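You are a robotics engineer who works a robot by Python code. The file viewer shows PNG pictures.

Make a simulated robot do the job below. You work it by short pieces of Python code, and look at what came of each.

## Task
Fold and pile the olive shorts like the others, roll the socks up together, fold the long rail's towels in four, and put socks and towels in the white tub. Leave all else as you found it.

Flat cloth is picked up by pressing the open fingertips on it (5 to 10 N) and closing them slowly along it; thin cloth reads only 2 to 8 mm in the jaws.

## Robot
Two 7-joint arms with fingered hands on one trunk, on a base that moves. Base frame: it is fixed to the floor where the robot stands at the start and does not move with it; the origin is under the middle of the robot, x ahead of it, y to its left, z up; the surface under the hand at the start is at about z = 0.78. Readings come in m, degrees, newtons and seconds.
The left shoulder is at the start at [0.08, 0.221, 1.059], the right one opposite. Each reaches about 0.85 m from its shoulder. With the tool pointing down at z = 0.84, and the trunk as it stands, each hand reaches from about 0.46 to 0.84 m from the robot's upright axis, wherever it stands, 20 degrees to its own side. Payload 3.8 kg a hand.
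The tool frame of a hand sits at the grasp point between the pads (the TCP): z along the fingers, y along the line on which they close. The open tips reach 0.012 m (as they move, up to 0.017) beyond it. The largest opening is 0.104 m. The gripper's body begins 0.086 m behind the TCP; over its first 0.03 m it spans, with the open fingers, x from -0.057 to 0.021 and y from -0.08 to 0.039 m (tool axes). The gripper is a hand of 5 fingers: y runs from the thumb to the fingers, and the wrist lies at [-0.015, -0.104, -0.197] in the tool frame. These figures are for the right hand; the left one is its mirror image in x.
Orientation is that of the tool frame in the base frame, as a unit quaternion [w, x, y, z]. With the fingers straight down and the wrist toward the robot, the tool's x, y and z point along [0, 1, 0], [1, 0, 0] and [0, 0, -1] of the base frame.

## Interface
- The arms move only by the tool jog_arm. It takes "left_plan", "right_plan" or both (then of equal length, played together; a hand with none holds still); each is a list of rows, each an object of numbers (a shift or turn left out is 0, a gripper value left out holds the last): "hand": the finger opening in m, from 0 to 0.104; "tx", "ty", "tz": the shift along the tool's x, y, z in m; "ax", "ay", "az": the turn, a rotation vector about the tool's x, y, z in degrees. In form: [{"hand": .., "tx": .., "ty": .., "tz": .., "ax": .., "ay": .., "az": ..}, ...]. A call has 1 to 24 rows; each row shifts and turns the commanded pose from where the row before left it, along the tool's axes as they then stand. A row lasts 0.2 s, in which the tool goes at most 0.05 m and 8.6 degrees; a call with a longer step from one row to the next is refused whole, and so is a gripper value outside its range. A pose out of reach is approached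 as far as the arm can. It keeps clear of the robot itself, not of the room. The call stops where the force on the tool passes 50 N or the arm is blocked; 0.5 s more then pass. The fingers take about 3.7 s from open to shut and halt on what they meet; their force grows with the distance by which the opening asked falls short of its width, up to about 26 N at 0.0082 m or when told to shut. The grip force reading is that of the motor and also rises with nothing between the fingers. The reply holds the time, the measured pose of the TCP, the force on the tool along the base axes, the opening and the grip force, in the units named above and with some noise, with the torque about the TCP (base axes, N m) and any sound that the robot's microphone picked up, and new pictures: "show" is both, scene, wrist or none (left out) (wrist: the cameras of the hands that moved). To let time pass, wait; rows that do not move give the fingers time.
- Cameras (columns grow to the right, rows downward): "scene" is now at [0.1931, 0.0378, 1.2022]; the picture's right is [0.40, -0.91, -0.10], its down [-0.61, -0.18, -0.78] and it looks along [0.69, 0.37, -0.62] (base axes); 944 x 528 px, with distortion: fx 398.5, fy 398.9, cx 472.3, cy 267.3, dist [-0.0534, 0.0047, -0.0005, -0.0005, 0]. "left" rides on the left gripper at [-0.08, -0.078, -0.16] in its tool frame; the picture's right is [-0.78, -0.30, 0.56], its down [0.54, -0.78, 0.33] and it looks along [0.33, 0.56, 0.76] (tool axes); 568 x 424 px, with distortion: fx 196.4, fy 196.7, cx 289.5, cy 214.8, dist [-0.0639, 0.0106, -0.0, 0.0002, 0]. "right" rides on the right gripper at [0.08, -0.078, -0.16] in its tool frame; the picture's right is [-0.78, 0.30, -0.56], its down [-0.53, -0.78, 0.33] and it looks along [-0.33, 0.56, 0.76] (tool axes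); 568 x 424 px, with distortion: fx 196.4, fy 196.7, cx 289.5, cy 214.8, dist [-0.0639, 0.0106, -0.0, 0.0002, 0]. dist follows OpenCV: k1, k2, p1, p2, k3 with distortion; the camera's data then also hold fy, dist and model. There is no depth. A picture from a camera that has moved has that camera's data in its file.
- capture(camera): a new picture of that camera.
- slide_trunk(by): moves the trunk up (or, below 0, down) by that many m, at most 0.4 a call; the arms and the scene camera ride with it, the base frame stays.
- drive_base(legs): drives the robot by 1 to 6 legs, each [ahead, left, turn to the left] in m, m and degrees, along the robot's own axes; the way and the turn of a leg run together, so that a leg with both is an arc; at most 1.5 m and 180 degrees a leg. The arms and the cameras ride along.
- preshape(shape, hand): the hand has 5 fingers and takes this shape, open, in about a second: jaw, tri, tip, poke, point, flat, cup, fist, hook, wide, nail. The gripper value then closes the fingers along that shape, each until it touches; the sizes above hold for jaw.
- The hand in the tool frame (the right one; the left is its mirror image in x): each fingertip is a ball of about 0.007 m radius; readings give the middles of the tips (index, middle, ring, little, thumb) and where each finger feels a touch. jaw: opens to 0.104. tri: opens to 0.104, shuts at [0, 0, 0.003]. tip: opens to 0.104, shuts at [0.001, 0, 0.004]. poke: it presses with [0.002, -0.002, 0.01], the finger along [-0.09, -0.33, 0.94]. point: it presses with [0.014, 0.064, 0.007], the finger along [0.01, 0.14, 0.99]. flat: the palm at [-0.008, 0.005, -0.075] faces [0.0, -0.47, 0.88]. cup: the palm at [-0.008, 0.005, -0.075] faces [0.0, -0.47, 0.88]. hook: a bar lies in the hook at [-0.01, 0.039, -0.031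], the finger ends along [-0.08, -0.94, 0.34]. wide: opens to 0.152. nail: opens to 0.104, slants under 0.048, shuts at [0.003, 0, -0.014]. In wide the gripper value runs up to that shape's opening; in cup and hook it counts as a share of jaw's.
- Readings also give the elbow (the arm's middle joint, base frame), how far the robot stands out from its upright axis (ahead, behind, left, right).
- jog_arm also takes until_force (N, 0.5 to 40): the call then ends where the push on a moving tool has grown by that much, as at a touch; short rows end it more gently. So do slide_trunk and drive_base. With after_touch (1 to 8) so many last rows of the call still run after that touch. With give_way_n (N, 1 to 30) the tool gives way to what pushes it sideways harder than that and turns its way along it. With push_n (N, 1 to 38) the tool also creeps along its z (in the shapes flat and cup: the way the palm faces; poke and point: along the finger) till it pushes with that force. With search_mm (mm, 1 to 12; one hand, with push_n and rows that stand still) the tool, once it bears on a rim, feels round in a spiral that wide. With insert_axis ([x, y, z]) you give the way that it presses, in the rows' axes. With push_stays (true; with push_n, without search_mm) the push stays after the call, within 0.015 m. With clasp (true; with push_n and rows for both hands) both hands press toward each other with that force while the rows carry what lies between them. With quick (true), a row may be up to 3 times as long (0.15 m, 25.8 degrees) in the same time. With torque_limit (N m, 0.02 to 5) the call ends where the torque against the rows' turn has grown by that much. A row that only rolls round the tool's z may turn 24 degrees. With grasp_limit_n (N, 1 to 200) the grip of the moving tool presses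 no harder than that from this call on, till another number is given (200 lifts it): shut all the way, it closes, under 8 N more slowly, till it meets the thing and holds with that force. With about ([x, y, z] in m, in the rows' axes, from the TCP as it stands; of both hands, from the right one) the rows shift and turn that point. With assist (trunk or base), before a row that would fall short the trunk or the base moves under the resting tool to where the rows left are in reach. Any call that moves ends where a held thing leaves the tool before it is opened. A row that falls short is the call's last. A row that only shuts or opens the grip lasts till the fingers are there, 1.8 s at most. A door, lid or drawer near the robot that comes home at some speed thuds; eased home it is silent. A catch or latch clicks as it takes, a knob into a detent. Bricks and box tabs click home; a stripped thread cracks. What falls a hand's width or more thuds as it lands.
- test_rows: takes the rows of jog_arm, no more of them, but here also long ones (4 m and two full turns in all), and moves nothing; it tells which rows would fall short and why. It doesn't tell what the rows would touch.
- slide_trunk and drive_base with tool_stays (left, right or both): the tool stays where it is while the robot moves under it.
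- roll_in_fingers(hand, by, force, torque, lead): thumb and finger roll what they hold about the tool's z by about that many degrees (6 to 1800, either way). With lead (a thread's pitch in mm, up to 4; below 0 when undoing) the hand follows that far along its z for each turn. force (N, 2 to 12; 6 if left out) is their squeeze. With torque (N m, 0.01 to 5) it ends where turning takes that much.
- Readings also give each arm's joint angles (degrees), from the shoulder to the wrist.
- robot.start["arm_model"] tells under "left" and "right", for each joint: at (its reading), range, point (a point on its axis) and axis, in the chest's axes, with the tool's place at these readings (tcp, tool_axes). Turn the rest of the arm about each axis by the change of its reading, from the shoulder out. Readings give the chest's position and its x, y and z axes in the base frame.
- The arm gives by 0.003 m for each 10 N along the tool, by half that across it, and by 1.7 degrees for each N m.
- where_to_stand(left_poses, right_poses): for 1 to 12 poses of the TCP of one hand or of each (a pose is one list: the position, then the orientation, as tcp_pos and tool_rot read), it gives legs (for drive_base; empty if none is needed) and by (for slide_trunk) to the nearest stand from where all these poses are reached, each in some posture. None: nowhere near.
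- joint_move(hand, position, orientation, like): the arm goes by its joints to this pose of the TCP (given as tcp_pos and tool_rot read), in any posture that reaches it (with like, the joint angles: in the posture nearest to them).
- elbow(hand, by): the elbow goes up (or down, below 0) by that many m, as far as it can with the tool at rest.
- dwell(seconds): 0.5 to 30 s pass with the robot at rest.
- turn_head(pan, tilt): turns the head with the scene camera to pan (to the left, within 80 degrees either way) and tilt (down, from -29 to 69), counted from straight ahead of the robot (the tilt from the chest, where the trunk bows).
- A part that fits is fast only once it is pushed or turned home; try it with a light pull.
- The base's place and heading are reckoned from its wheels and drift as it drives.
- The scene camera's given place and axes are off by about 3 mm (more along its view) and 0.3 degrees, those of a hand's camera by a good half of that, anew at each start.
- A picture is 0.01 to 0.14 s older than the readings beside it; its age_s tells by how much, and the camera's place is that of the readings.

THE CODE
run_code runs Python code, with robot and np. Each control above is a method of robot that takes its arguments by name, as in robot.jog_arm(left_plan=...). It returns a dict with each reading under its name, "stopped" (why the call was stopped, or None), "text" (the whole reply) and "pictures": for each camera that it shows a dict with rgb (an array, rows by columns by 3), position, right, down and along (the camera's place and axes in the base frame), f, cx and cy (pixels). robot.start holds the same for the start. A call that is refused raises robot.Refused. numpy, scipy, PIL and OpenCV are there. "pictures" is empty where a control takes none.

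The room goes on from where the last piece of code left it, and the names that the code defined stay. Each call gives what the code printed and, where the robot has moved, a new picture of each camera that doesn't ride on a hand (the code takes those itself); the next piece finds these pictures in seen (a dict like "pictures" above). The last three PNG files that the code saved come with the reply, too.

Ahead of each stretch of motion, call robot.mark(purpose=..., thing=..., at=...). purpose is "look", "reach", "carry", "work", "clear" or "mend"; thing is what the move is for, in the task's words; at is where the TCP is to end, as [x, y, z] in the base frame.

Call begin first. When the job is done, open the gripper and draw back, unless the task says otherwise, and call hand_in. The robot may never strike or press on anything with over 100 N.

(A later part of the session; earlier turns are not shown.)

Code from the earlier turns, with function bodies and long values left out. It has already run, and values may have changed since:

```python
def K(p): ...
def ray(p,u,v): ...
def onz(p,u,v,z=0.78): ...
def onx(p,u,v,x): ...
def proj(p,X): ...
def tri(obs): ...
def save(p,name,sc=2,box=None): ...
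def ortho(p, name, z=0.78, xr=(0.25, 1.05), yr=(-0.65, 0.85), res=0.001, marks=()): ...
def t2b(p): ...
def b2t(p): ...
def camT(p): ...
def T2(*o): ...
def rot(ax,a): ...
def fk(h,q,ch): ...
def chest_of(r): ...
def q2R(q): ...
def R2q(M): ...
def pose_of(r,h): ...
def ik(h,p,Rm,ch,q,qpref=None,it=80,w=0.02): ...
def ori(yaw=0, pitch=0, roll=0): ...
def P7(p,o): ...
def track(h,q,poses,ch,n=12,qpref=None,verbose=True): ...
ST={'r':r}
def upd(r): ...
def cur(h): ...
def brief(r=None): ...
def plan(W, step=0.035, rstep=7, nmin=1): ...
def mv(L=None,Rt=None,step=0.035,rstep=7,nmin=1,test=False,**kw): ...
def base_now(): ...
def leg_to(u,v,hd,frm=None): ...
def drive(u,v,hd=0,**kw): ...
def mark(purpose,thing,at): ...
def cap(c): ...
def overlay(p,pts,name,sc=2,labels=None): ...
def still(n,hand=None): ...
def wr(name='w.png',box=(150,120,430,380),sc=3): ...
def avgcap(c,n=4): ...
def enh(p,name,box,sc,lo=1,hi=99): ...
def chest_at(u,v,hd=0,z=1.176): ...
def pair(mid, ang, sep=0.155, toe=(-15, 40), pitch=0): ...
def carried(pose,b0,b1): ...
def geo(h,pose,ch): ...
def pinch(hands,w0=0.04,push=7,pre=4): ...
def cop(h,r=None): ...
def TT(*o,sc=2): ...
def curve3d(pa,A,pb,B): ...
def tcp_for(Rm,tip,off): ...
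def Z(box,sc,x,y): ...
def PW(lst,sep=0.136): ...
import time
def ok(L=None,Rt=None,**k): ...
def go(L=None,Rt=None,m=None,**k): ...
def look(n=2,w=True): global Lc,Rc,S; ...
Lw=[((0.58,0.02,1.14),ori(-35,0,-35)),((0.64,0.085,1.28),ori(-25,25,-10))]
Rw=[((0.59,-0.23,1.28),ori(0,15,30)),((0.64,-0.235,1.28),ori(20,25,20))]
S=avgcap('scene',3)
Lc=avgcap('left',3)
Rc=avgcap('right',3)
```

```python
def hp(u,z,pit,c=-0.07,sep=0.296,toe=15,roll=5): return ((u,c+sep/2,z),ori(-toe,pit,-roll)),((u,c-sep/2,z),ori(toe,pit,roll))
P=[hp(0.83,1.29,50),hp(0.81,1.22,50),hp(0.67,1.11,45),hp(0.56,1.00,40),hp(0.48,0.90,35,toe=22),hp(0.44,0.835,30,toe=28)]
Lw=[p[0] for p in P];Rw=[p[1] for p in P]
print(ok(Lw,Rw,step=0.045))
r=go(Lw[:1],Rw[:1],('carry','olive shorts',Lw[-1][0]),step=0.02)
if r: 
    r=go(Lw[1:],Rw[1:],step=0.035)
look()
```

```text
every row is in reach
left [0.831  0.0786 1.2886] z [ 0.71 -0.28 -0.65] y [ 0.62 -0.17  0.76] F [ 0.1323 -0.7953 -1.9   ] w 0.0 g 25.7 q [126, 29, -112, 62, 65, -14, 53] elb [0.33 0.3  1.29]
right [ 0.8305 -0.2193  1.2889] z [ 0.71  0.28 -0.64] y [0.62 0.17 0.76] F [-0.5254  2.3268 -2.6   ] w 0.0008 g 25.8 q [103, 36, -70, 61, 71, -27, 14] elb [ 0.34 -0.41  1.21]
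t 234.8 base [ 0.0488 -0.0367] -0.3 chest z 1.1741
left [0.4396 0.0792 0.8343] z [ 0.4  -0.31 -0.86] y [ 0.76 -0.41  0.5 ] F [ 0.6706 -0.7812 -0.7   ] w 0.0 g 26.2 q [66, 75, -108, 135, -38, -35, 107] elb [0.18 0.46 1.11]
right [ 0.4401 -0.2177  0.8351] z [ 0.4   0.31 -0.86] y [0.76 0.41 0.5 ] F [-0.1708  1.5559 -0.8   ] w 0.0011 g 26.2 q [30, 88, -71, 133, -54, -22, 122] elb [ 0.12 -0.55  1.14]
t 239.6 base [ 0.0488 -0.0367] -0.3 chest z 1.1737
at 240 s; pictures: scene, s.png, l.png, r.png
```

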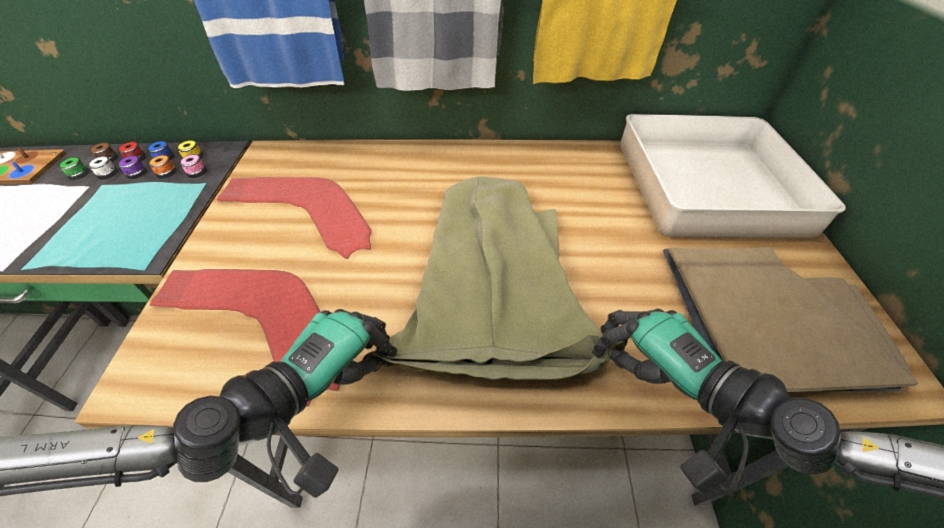

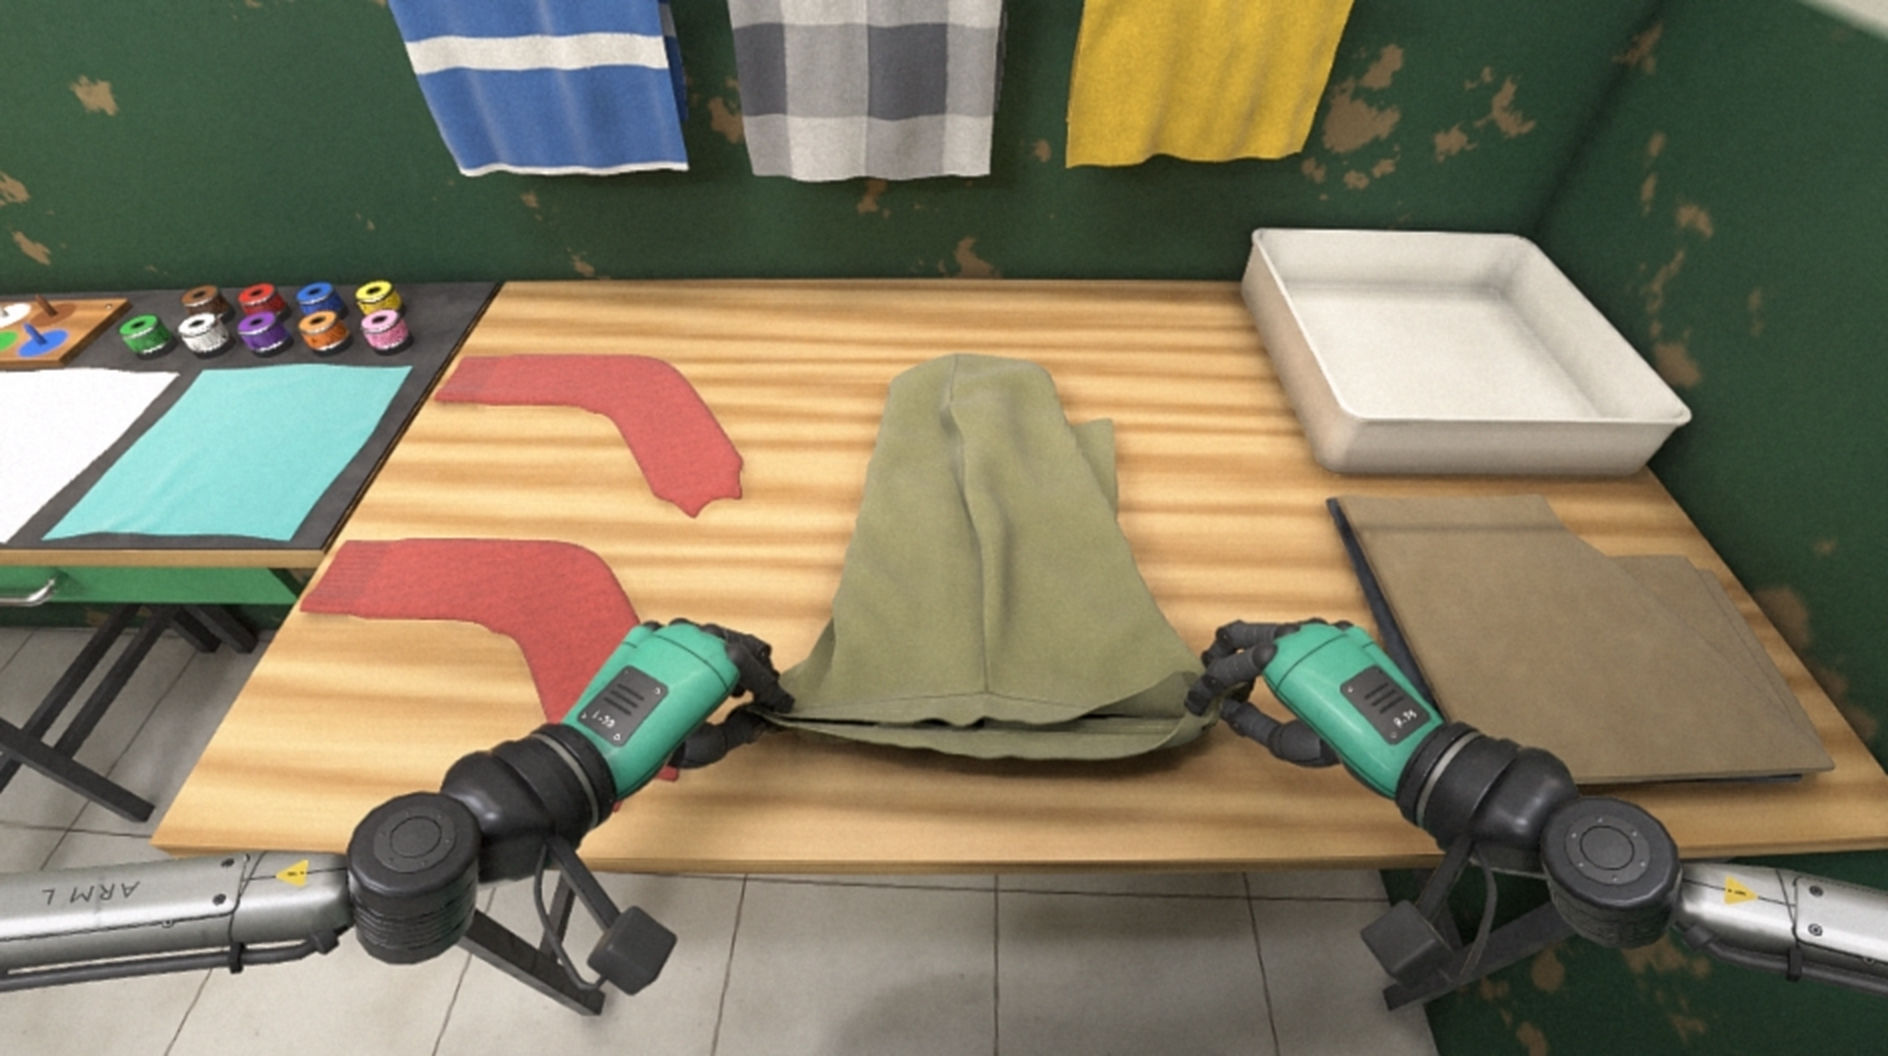

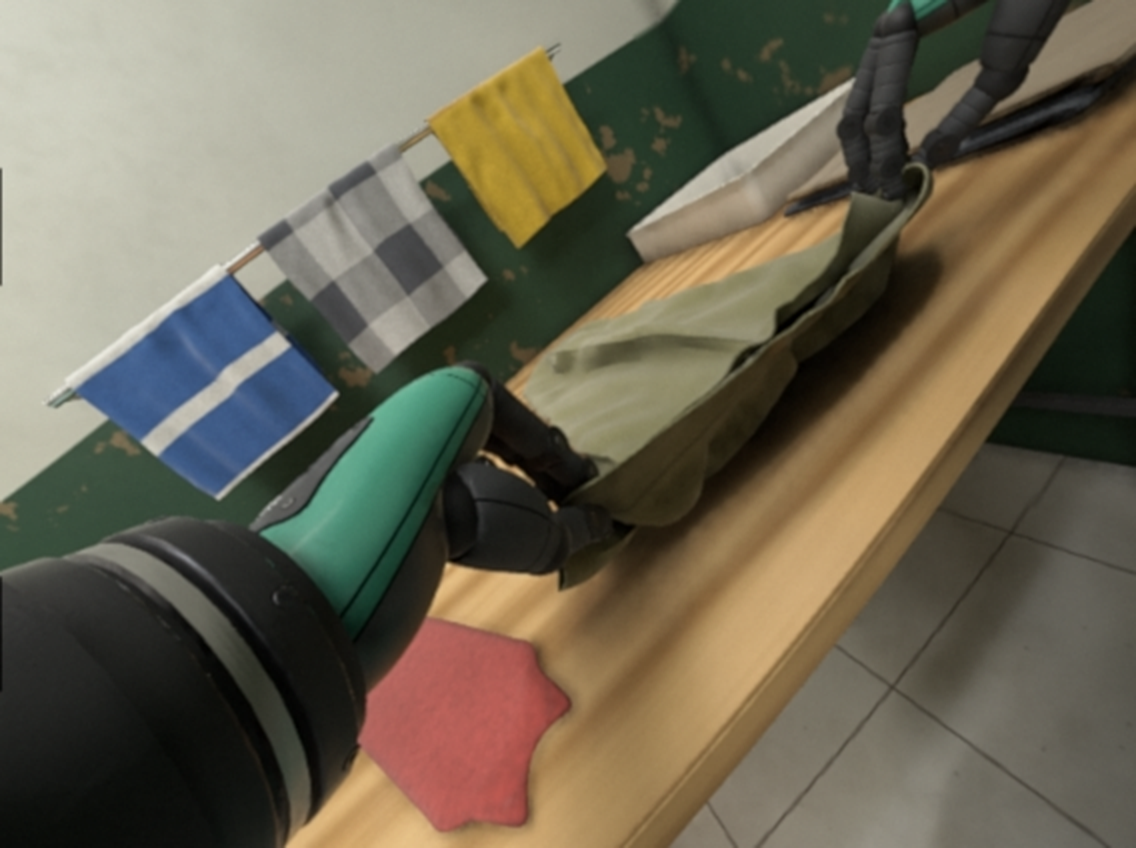

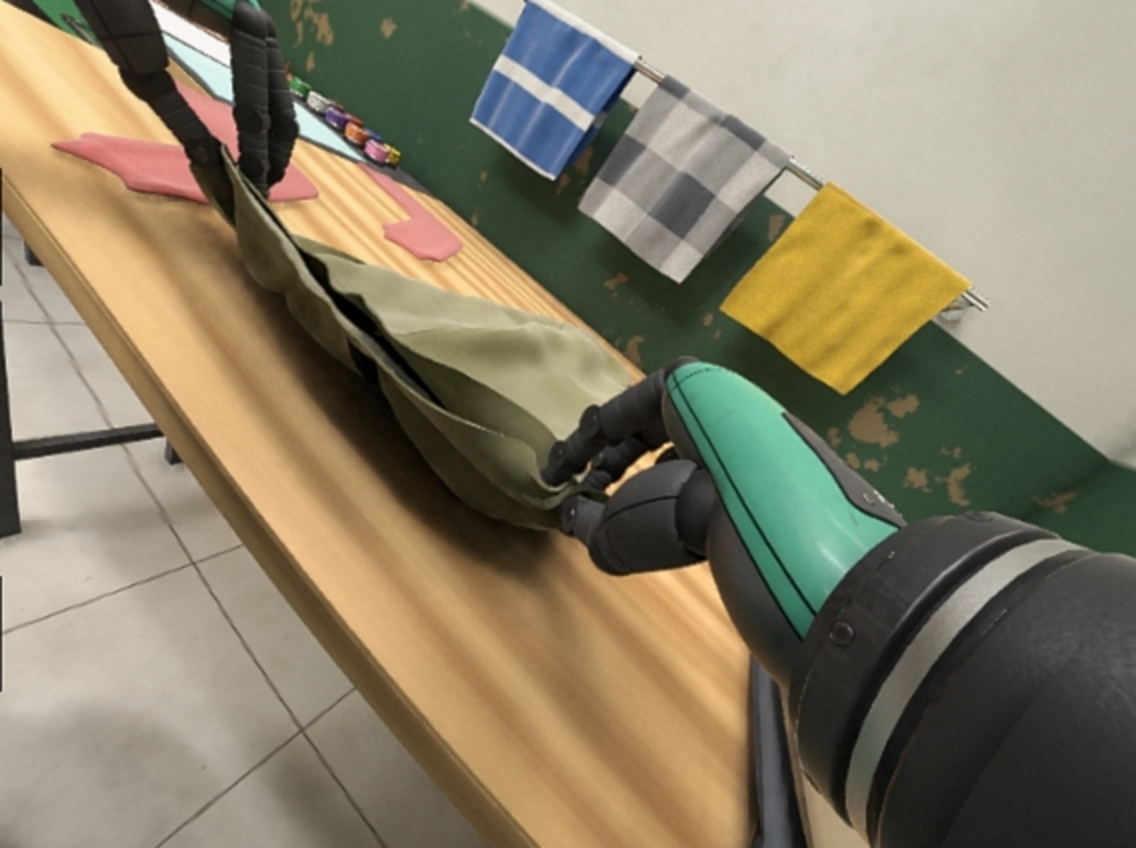

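```python
S=avgcap('scene',8)
ortho(S,'o.png',0.79,(0.33,0.98),(-0.35,0.25),0.0006)
enh(S,'s.png',(400,165,600,300),8,2,98)
enh(S,'s2.png',(370,270,640,400),6,2,98)
```

```text
at 240 s; pictures: o.png, s.png, s2.png
```

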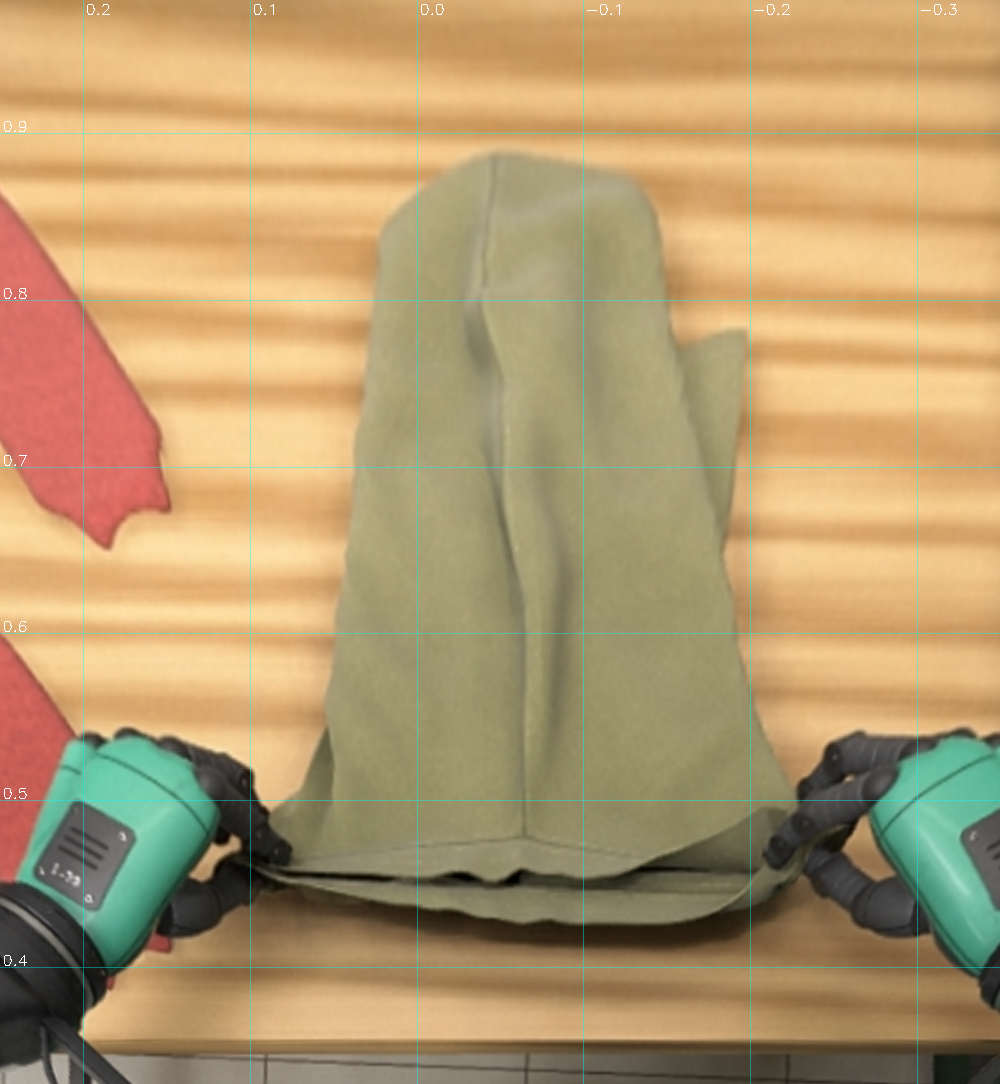

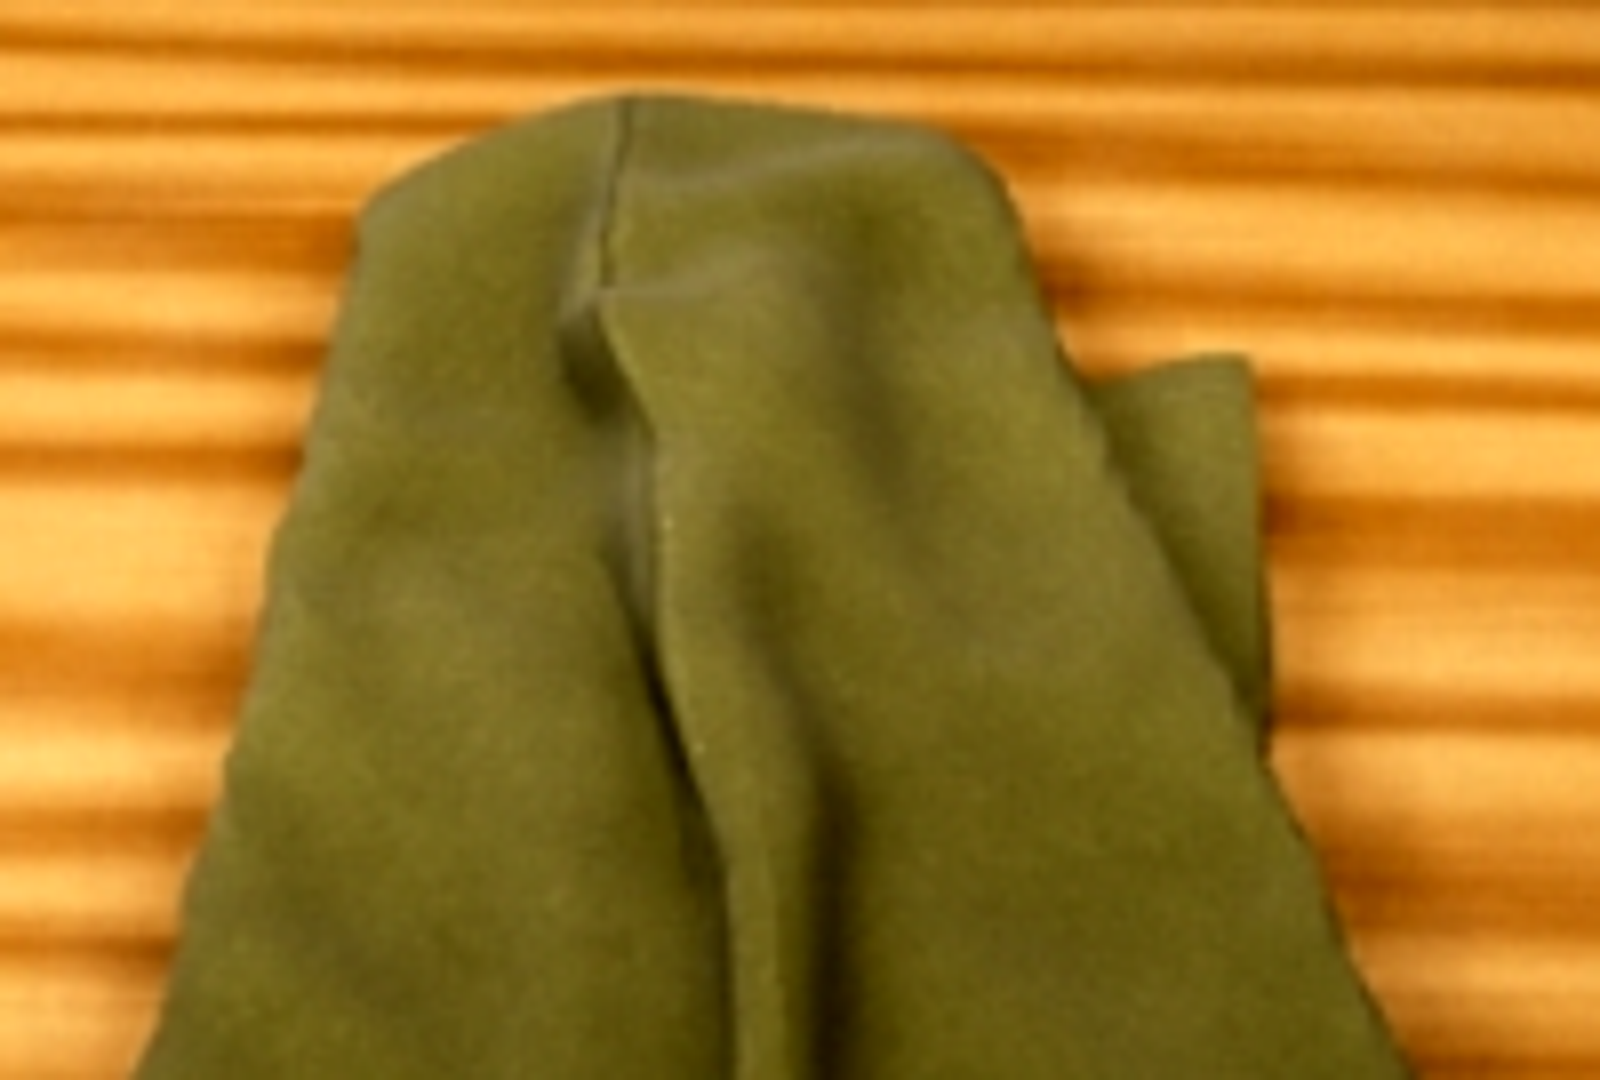

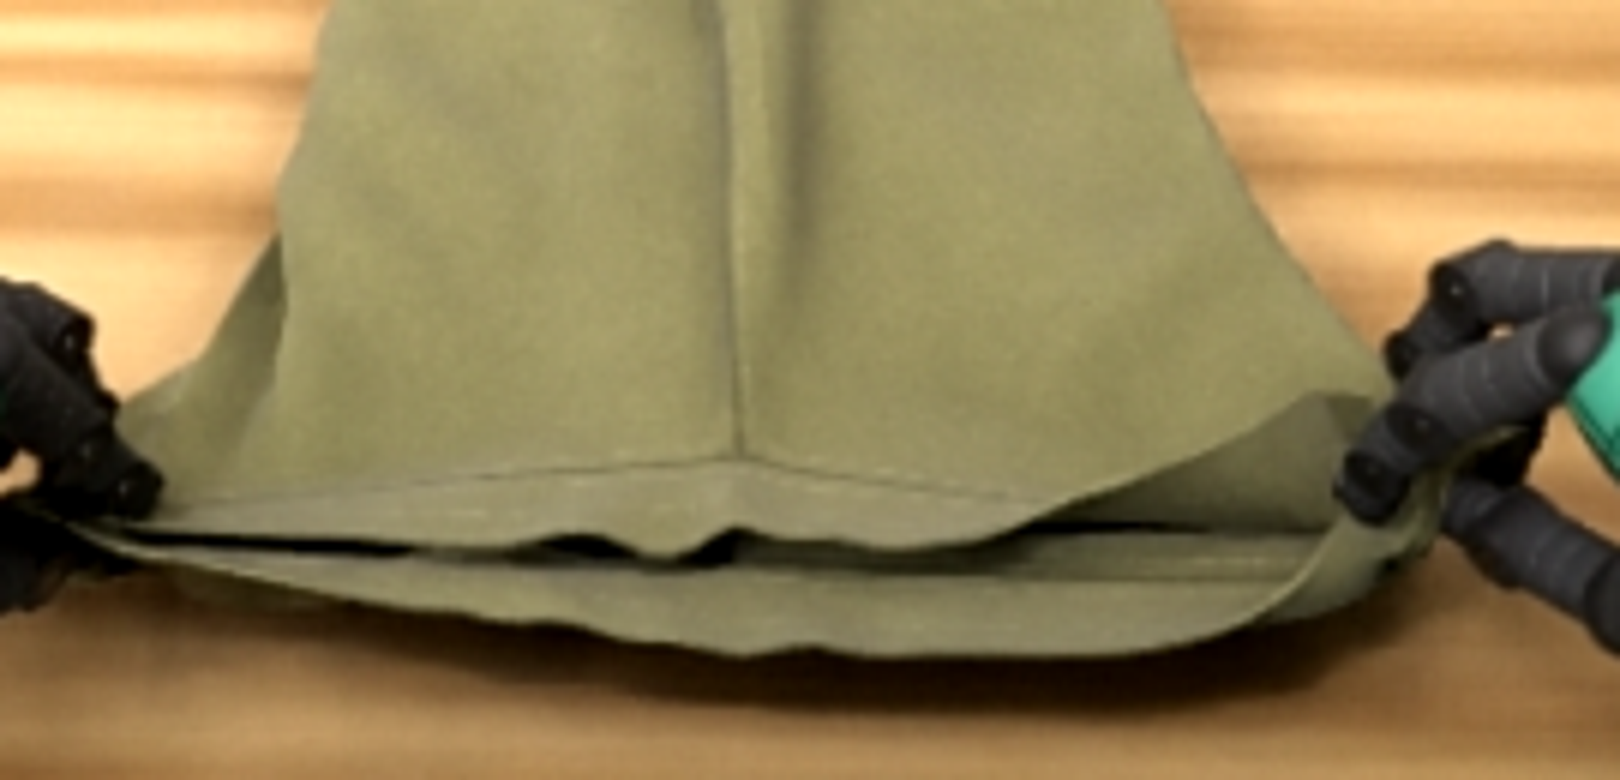

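```python
import os,glob
print(list(robot.start['pictures']))
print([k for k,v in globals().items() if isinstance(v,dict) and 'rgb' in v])
print([k for k,v in ST.items()])
print(sorted(glob.glob('*.png')))
p0=camT(robot.start['pictures']['scene']);save(p0,'s0.png',2)
ortho(p0,'o.png',0.785,(0.3,1.05),(-0.75,0.3),0.0007)
```

```text
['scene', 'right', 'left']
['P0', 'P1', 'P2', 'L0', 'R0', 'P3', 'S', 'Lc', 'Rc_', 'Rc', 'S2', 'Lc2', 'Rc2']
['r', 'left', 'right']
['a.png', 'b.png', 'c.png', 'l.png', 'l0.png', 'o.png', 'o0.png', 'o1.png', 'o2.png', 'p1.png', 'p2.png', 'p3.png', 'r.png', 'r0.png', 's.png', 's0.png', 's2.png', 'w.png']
at 240 s; pictures: s0.png, o.png
```

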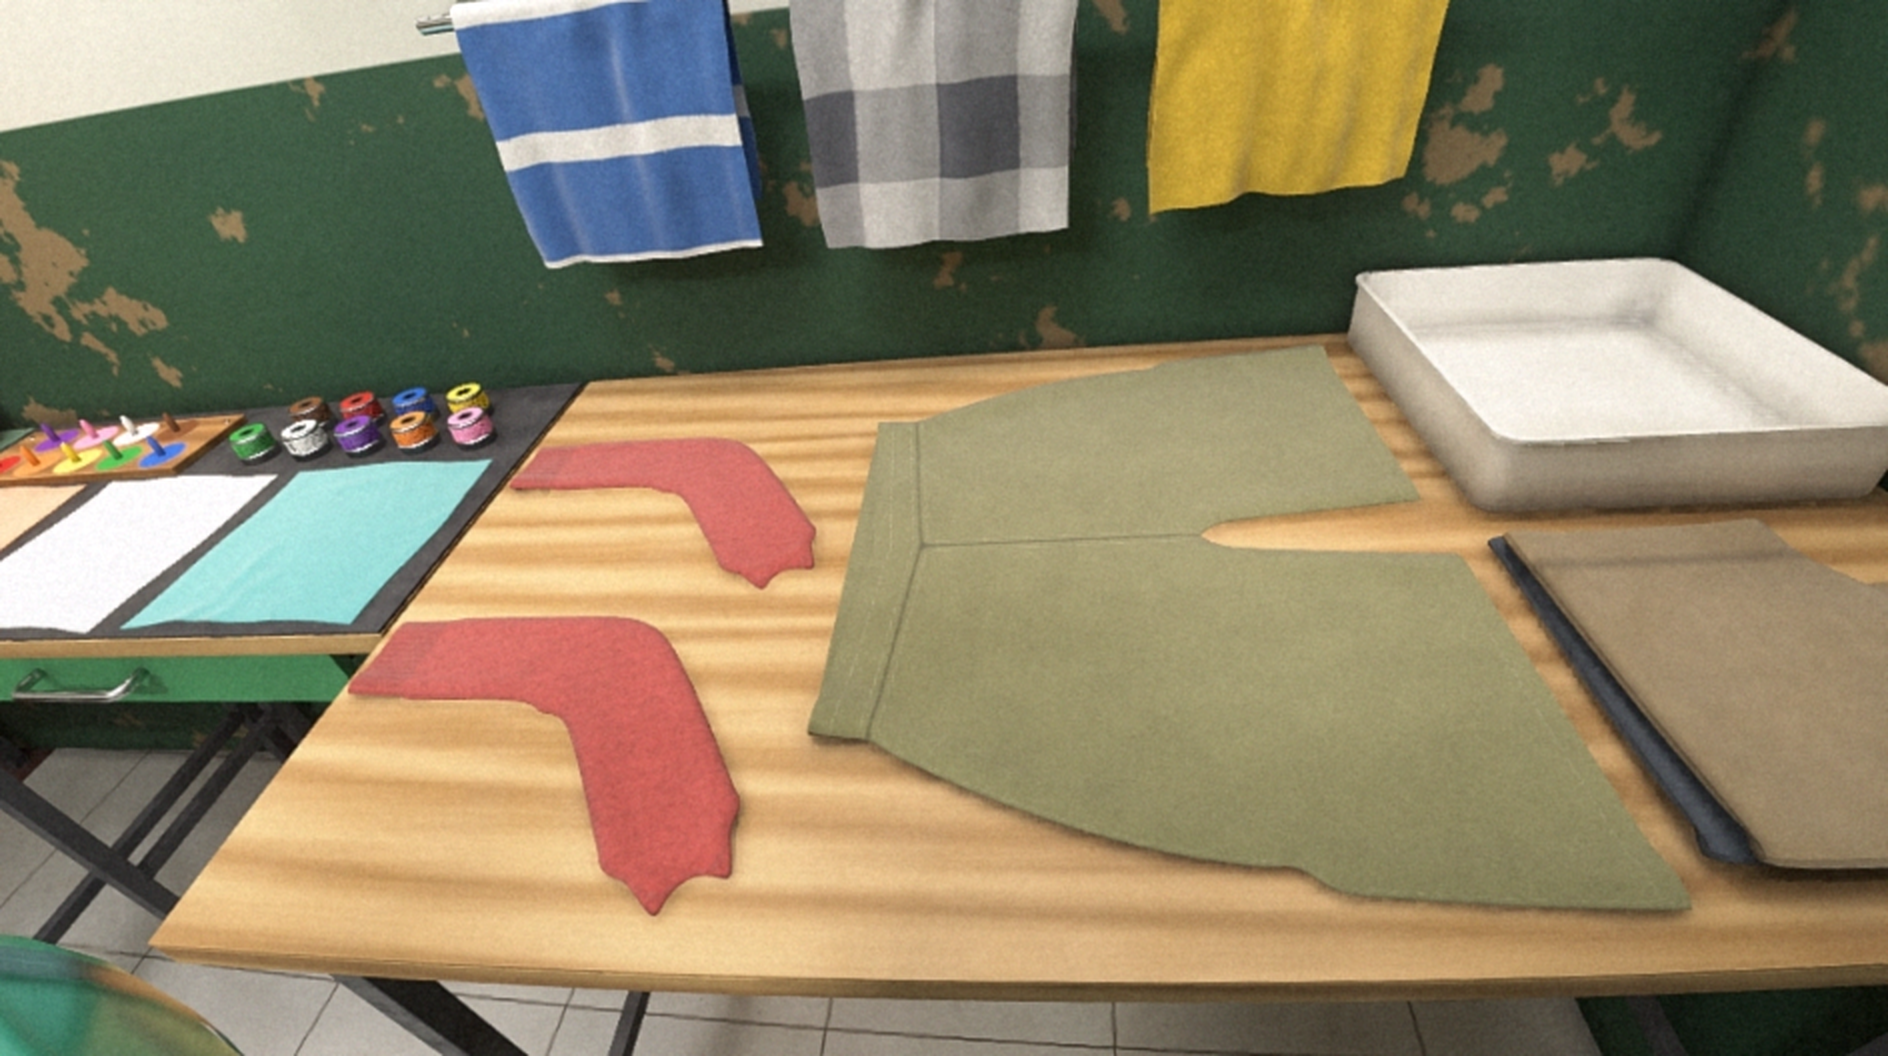

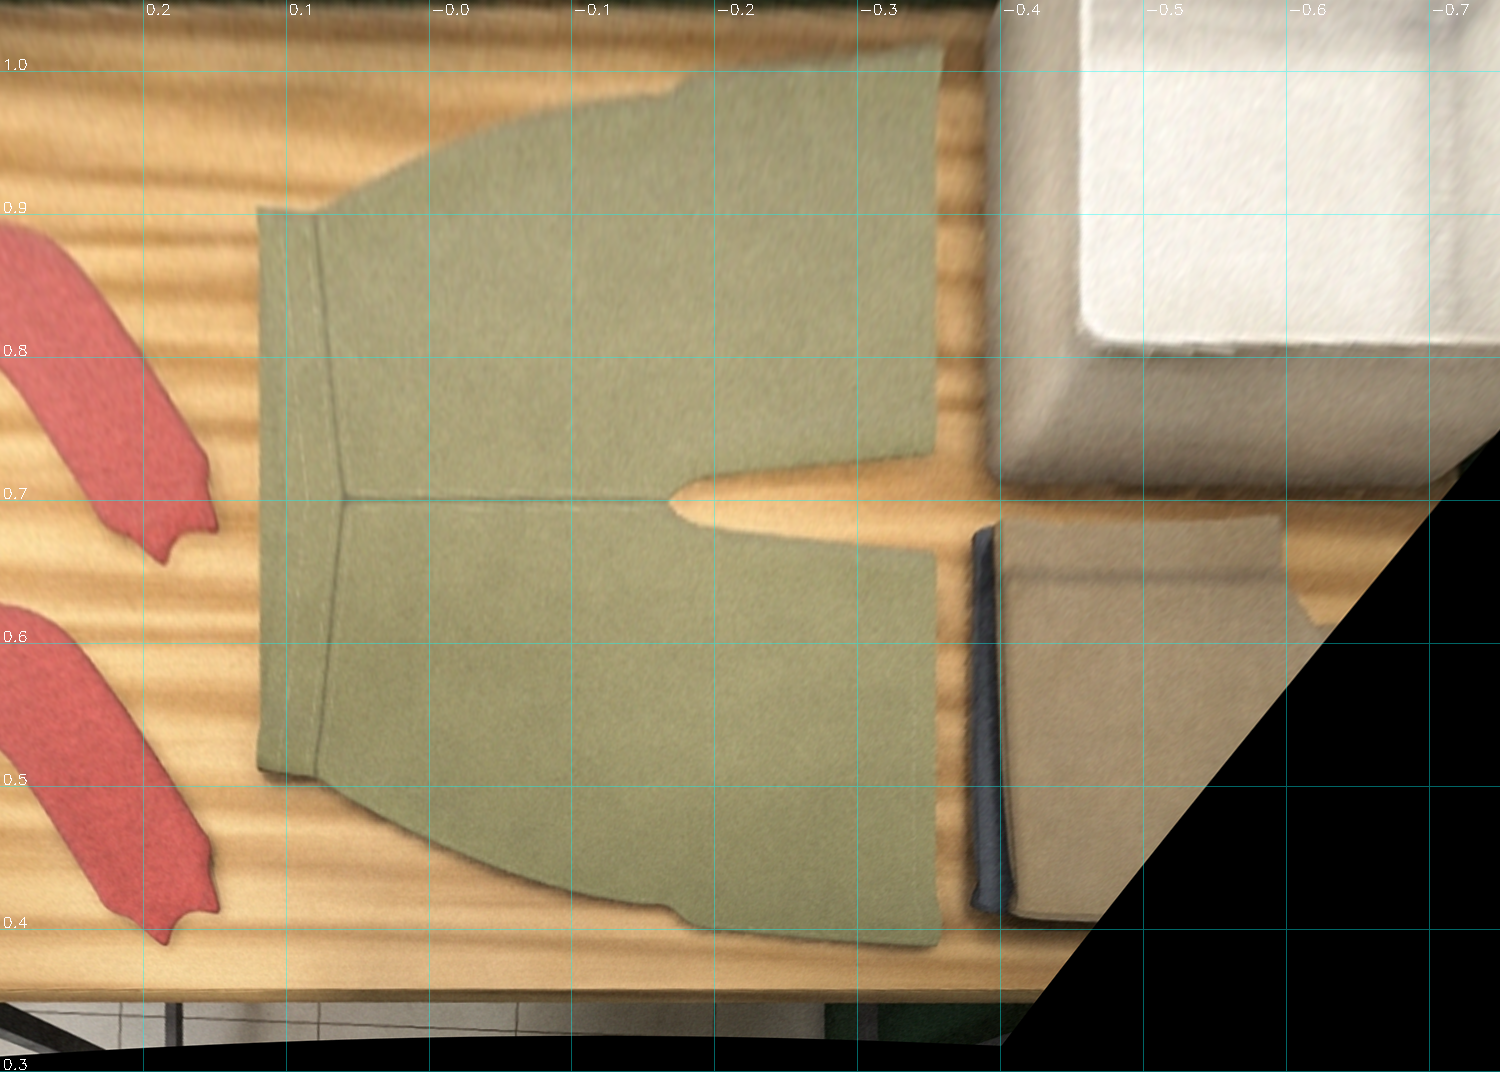

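```python
mark('mend','olive shorts',(0.48,-0.06,0.88))
pl,Rl=cur('left');pr,Rr=cur('right')
Lw=[(pl+[-0.02,0.02,0.06],ori(-35,22,-3),0.05),((0.45,0.03,0.91),ori(-65,5),0.055),((0.47,-0.04,0.89),ori(-88),0.055)]
Rw=[(pr+[-0.02,-0.02,0.06],ori(28,22,12),0.055),((0.46,-0.30,0.96),ori(24,10,40),0.07),((0.50,-0.36,1.02),ori(20,0,62),0.08)]
t=ok(Lw,Rw);print(t)
if 'every row' in t:
    r=upd(robot.jog_arm(left_plan=still(1,0.045),right_plan=still(1,0.045)))
    r=go(Lw,Rw);look(4)
```

```text
left hand would fall short: row 2 (row 2: joint 4 at its end (1 is at the shoulder); short by 0.011 m and 1.0 degrees; another posture of the arm reaches the last pose; with assist the robot looks for a place from which the rows are in reach)
at 240 s; pictures: scene
```

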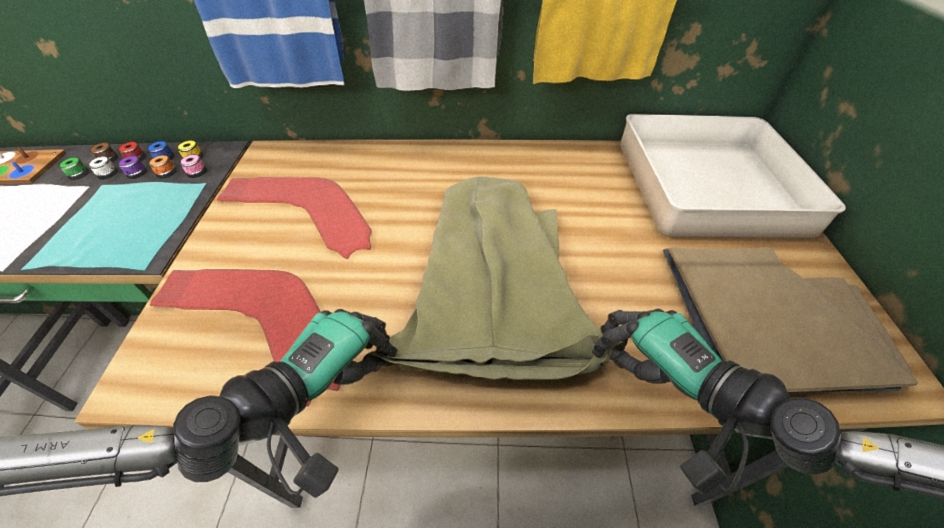

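```python
Lw=[(pl+[0.0,0.025,0.06],ori(-42,16,-3),0.05),((0.46,0.04,0.91),ori(-68,3),0.055),((0.475,-0.04,0.89),ori(-88),0.055)]
Rw=[(pr+[0.0,-0.025,0.06],ori(32,18,12),0.055),((0.47,-0.30,0.96),ori(26,8,40),0.07),((0.50,-0.34,1.02),ori(20,0,58),0.08)]
t=ok(Lw,Rw);print(t)
if 'every row' in t:
    r=upd(robot.jog_arm(left_plan=still(1,0.045),right_plan=still(1,0.045)))
    r=go(Lw,Rw);look(4)
```

```text
every row is in reach
left [ 0.4753 -0.0403  0.89  ] z [ 0.  0. -1.] y [ 0.04 -1.   -0.  ] F [0.1285 0.0591 0.    ] w 0.0546 g 0.0 q [103, 38, -110, 106, 109, -39, -31] elb [0.34 0.34 1.19]
right [ 0.5002 -0.3405  1.0196] z [-0.29  0.8  -0.53] y [0.94 0.34 0.  ] F [0.1247 0.9135 0.    ] w 0.0795 g 0.0 q [-23, 130, -13, 93, 33, 64, 124] elb [ 0.21 -0.48  1.31]
t 244.5 base [ 0.0488 -0.0367] -0.3 chest z 1.1738
at 244 s; pictures: scene, s.png, l.png, r.png
```

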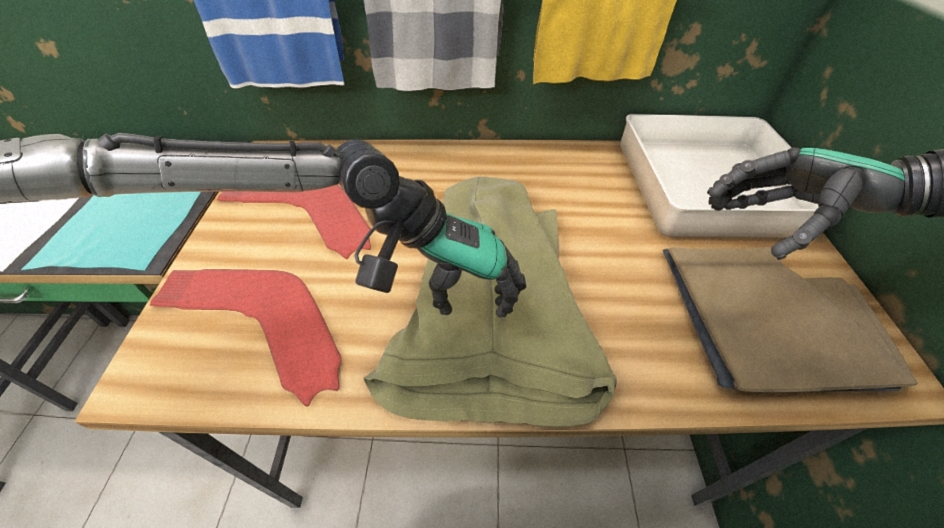

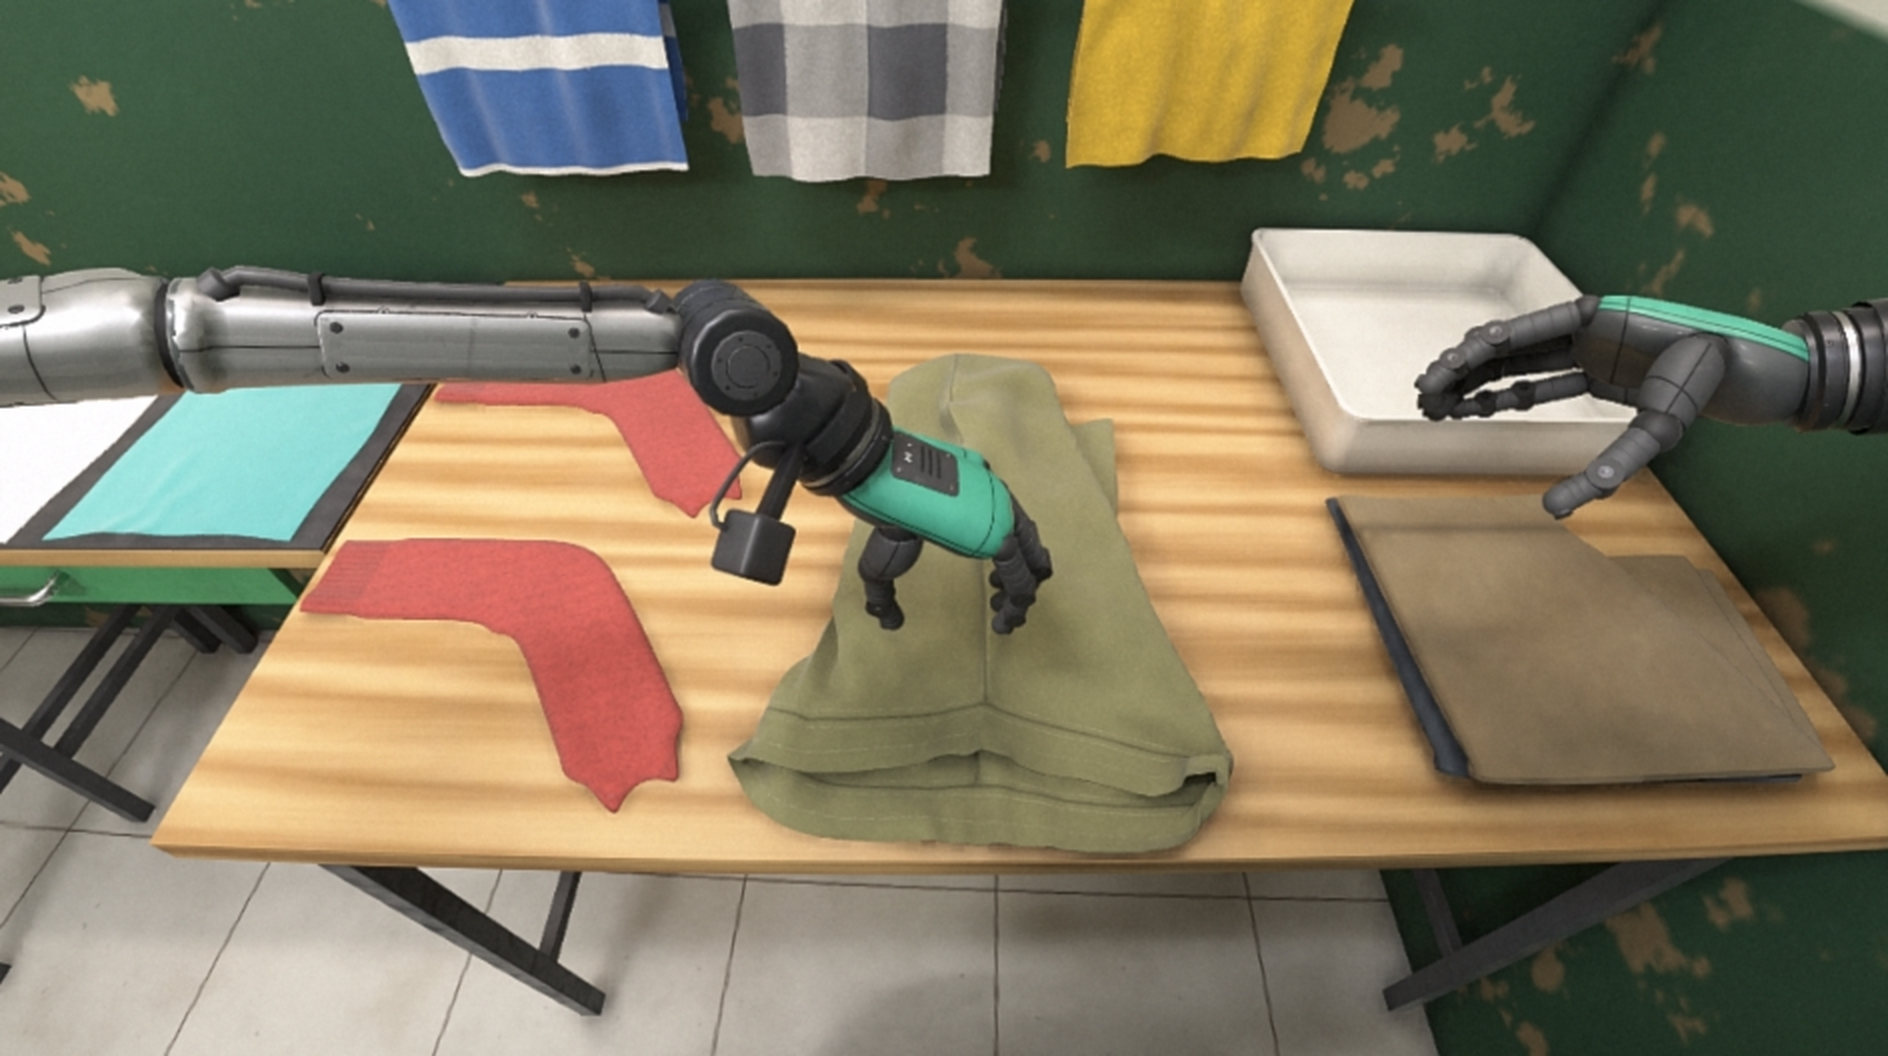

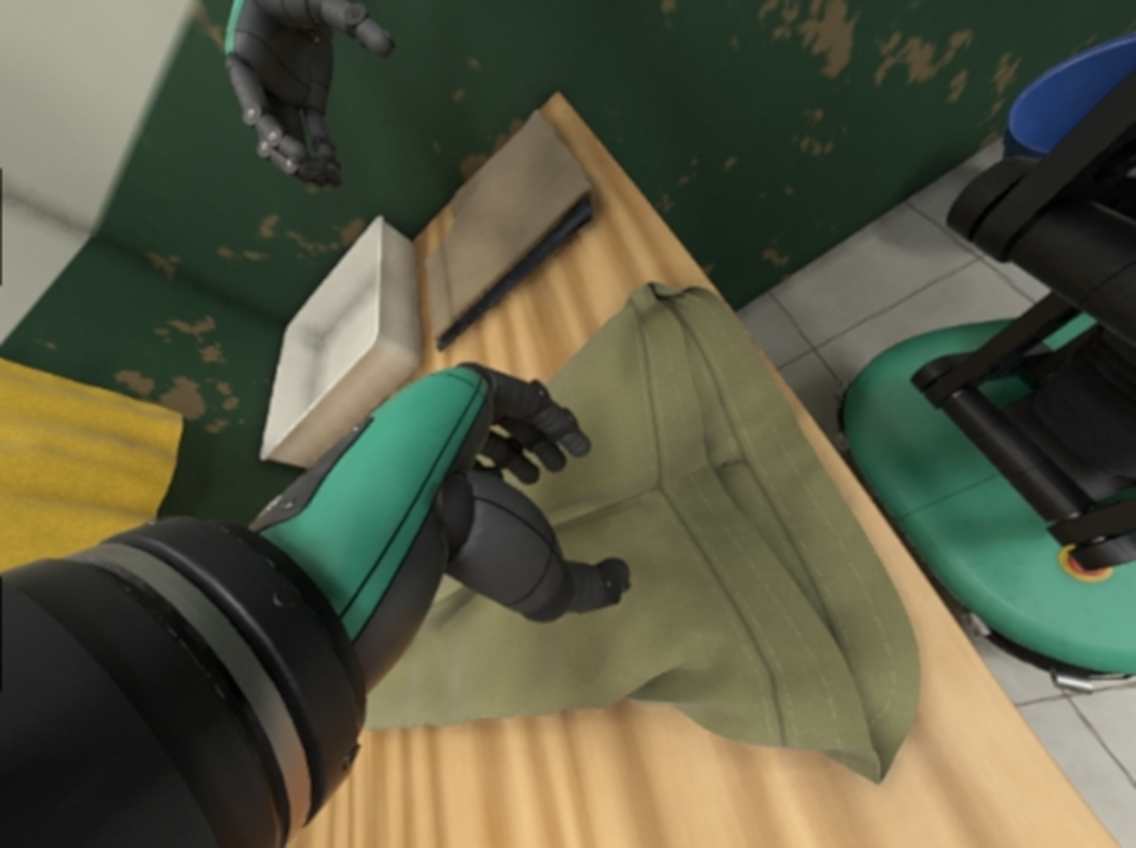

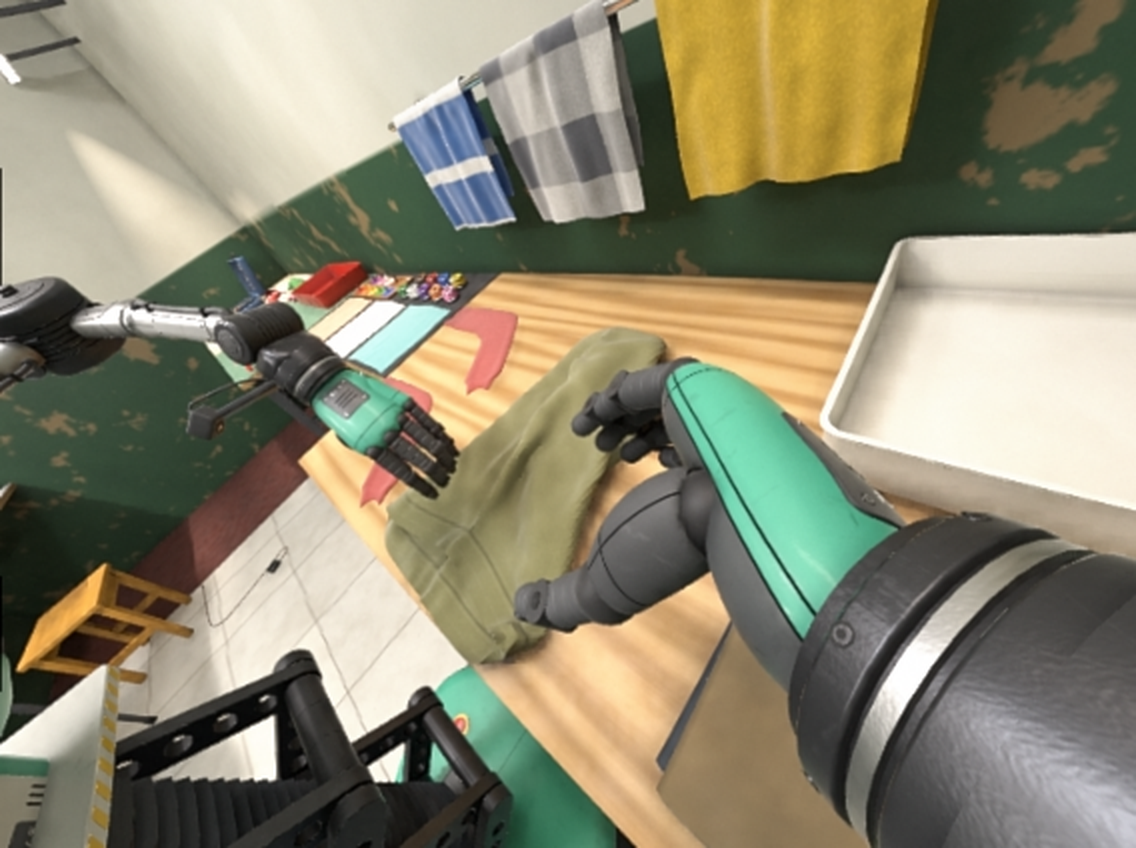

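```python
S=avgcap('scene',8);Lc=avgcap('left',8)
ortho(S,'o.png',0.79,(0.33,0.60),(-0.3,0.16),0.0003)
enh(S,'s.png',(355,300,625,440),6,2,98)
enh(Lc,'l.png',(290,130,480,400),5,2,98)
a=TT((S,985,703),(Lc,660,487));b=TT((S,980,750),(Lc,712,465));print(np.linalg.norm(a-b))
c=TT((S,980,786),(Lc,747,462));print(c-onz(S,490,421.5,0.785))
```

```text
[ 0.4628 -0.0638  0.803 ] [[0.7, -1.0], [1.3, 0.4]]
   [ 0.425  -0.0592  0.8065] [[0.8, -0.9], [1.2, 0.5]]
0.038277257544893535
   [ 0.4075 -0.0585  0.7861] [[0.1, -0.1], [0.2, 0.1]]
[ 0.0385 -0.0012  0.0011]
at 244 s; pictures: o.png, s.png, l.png
```

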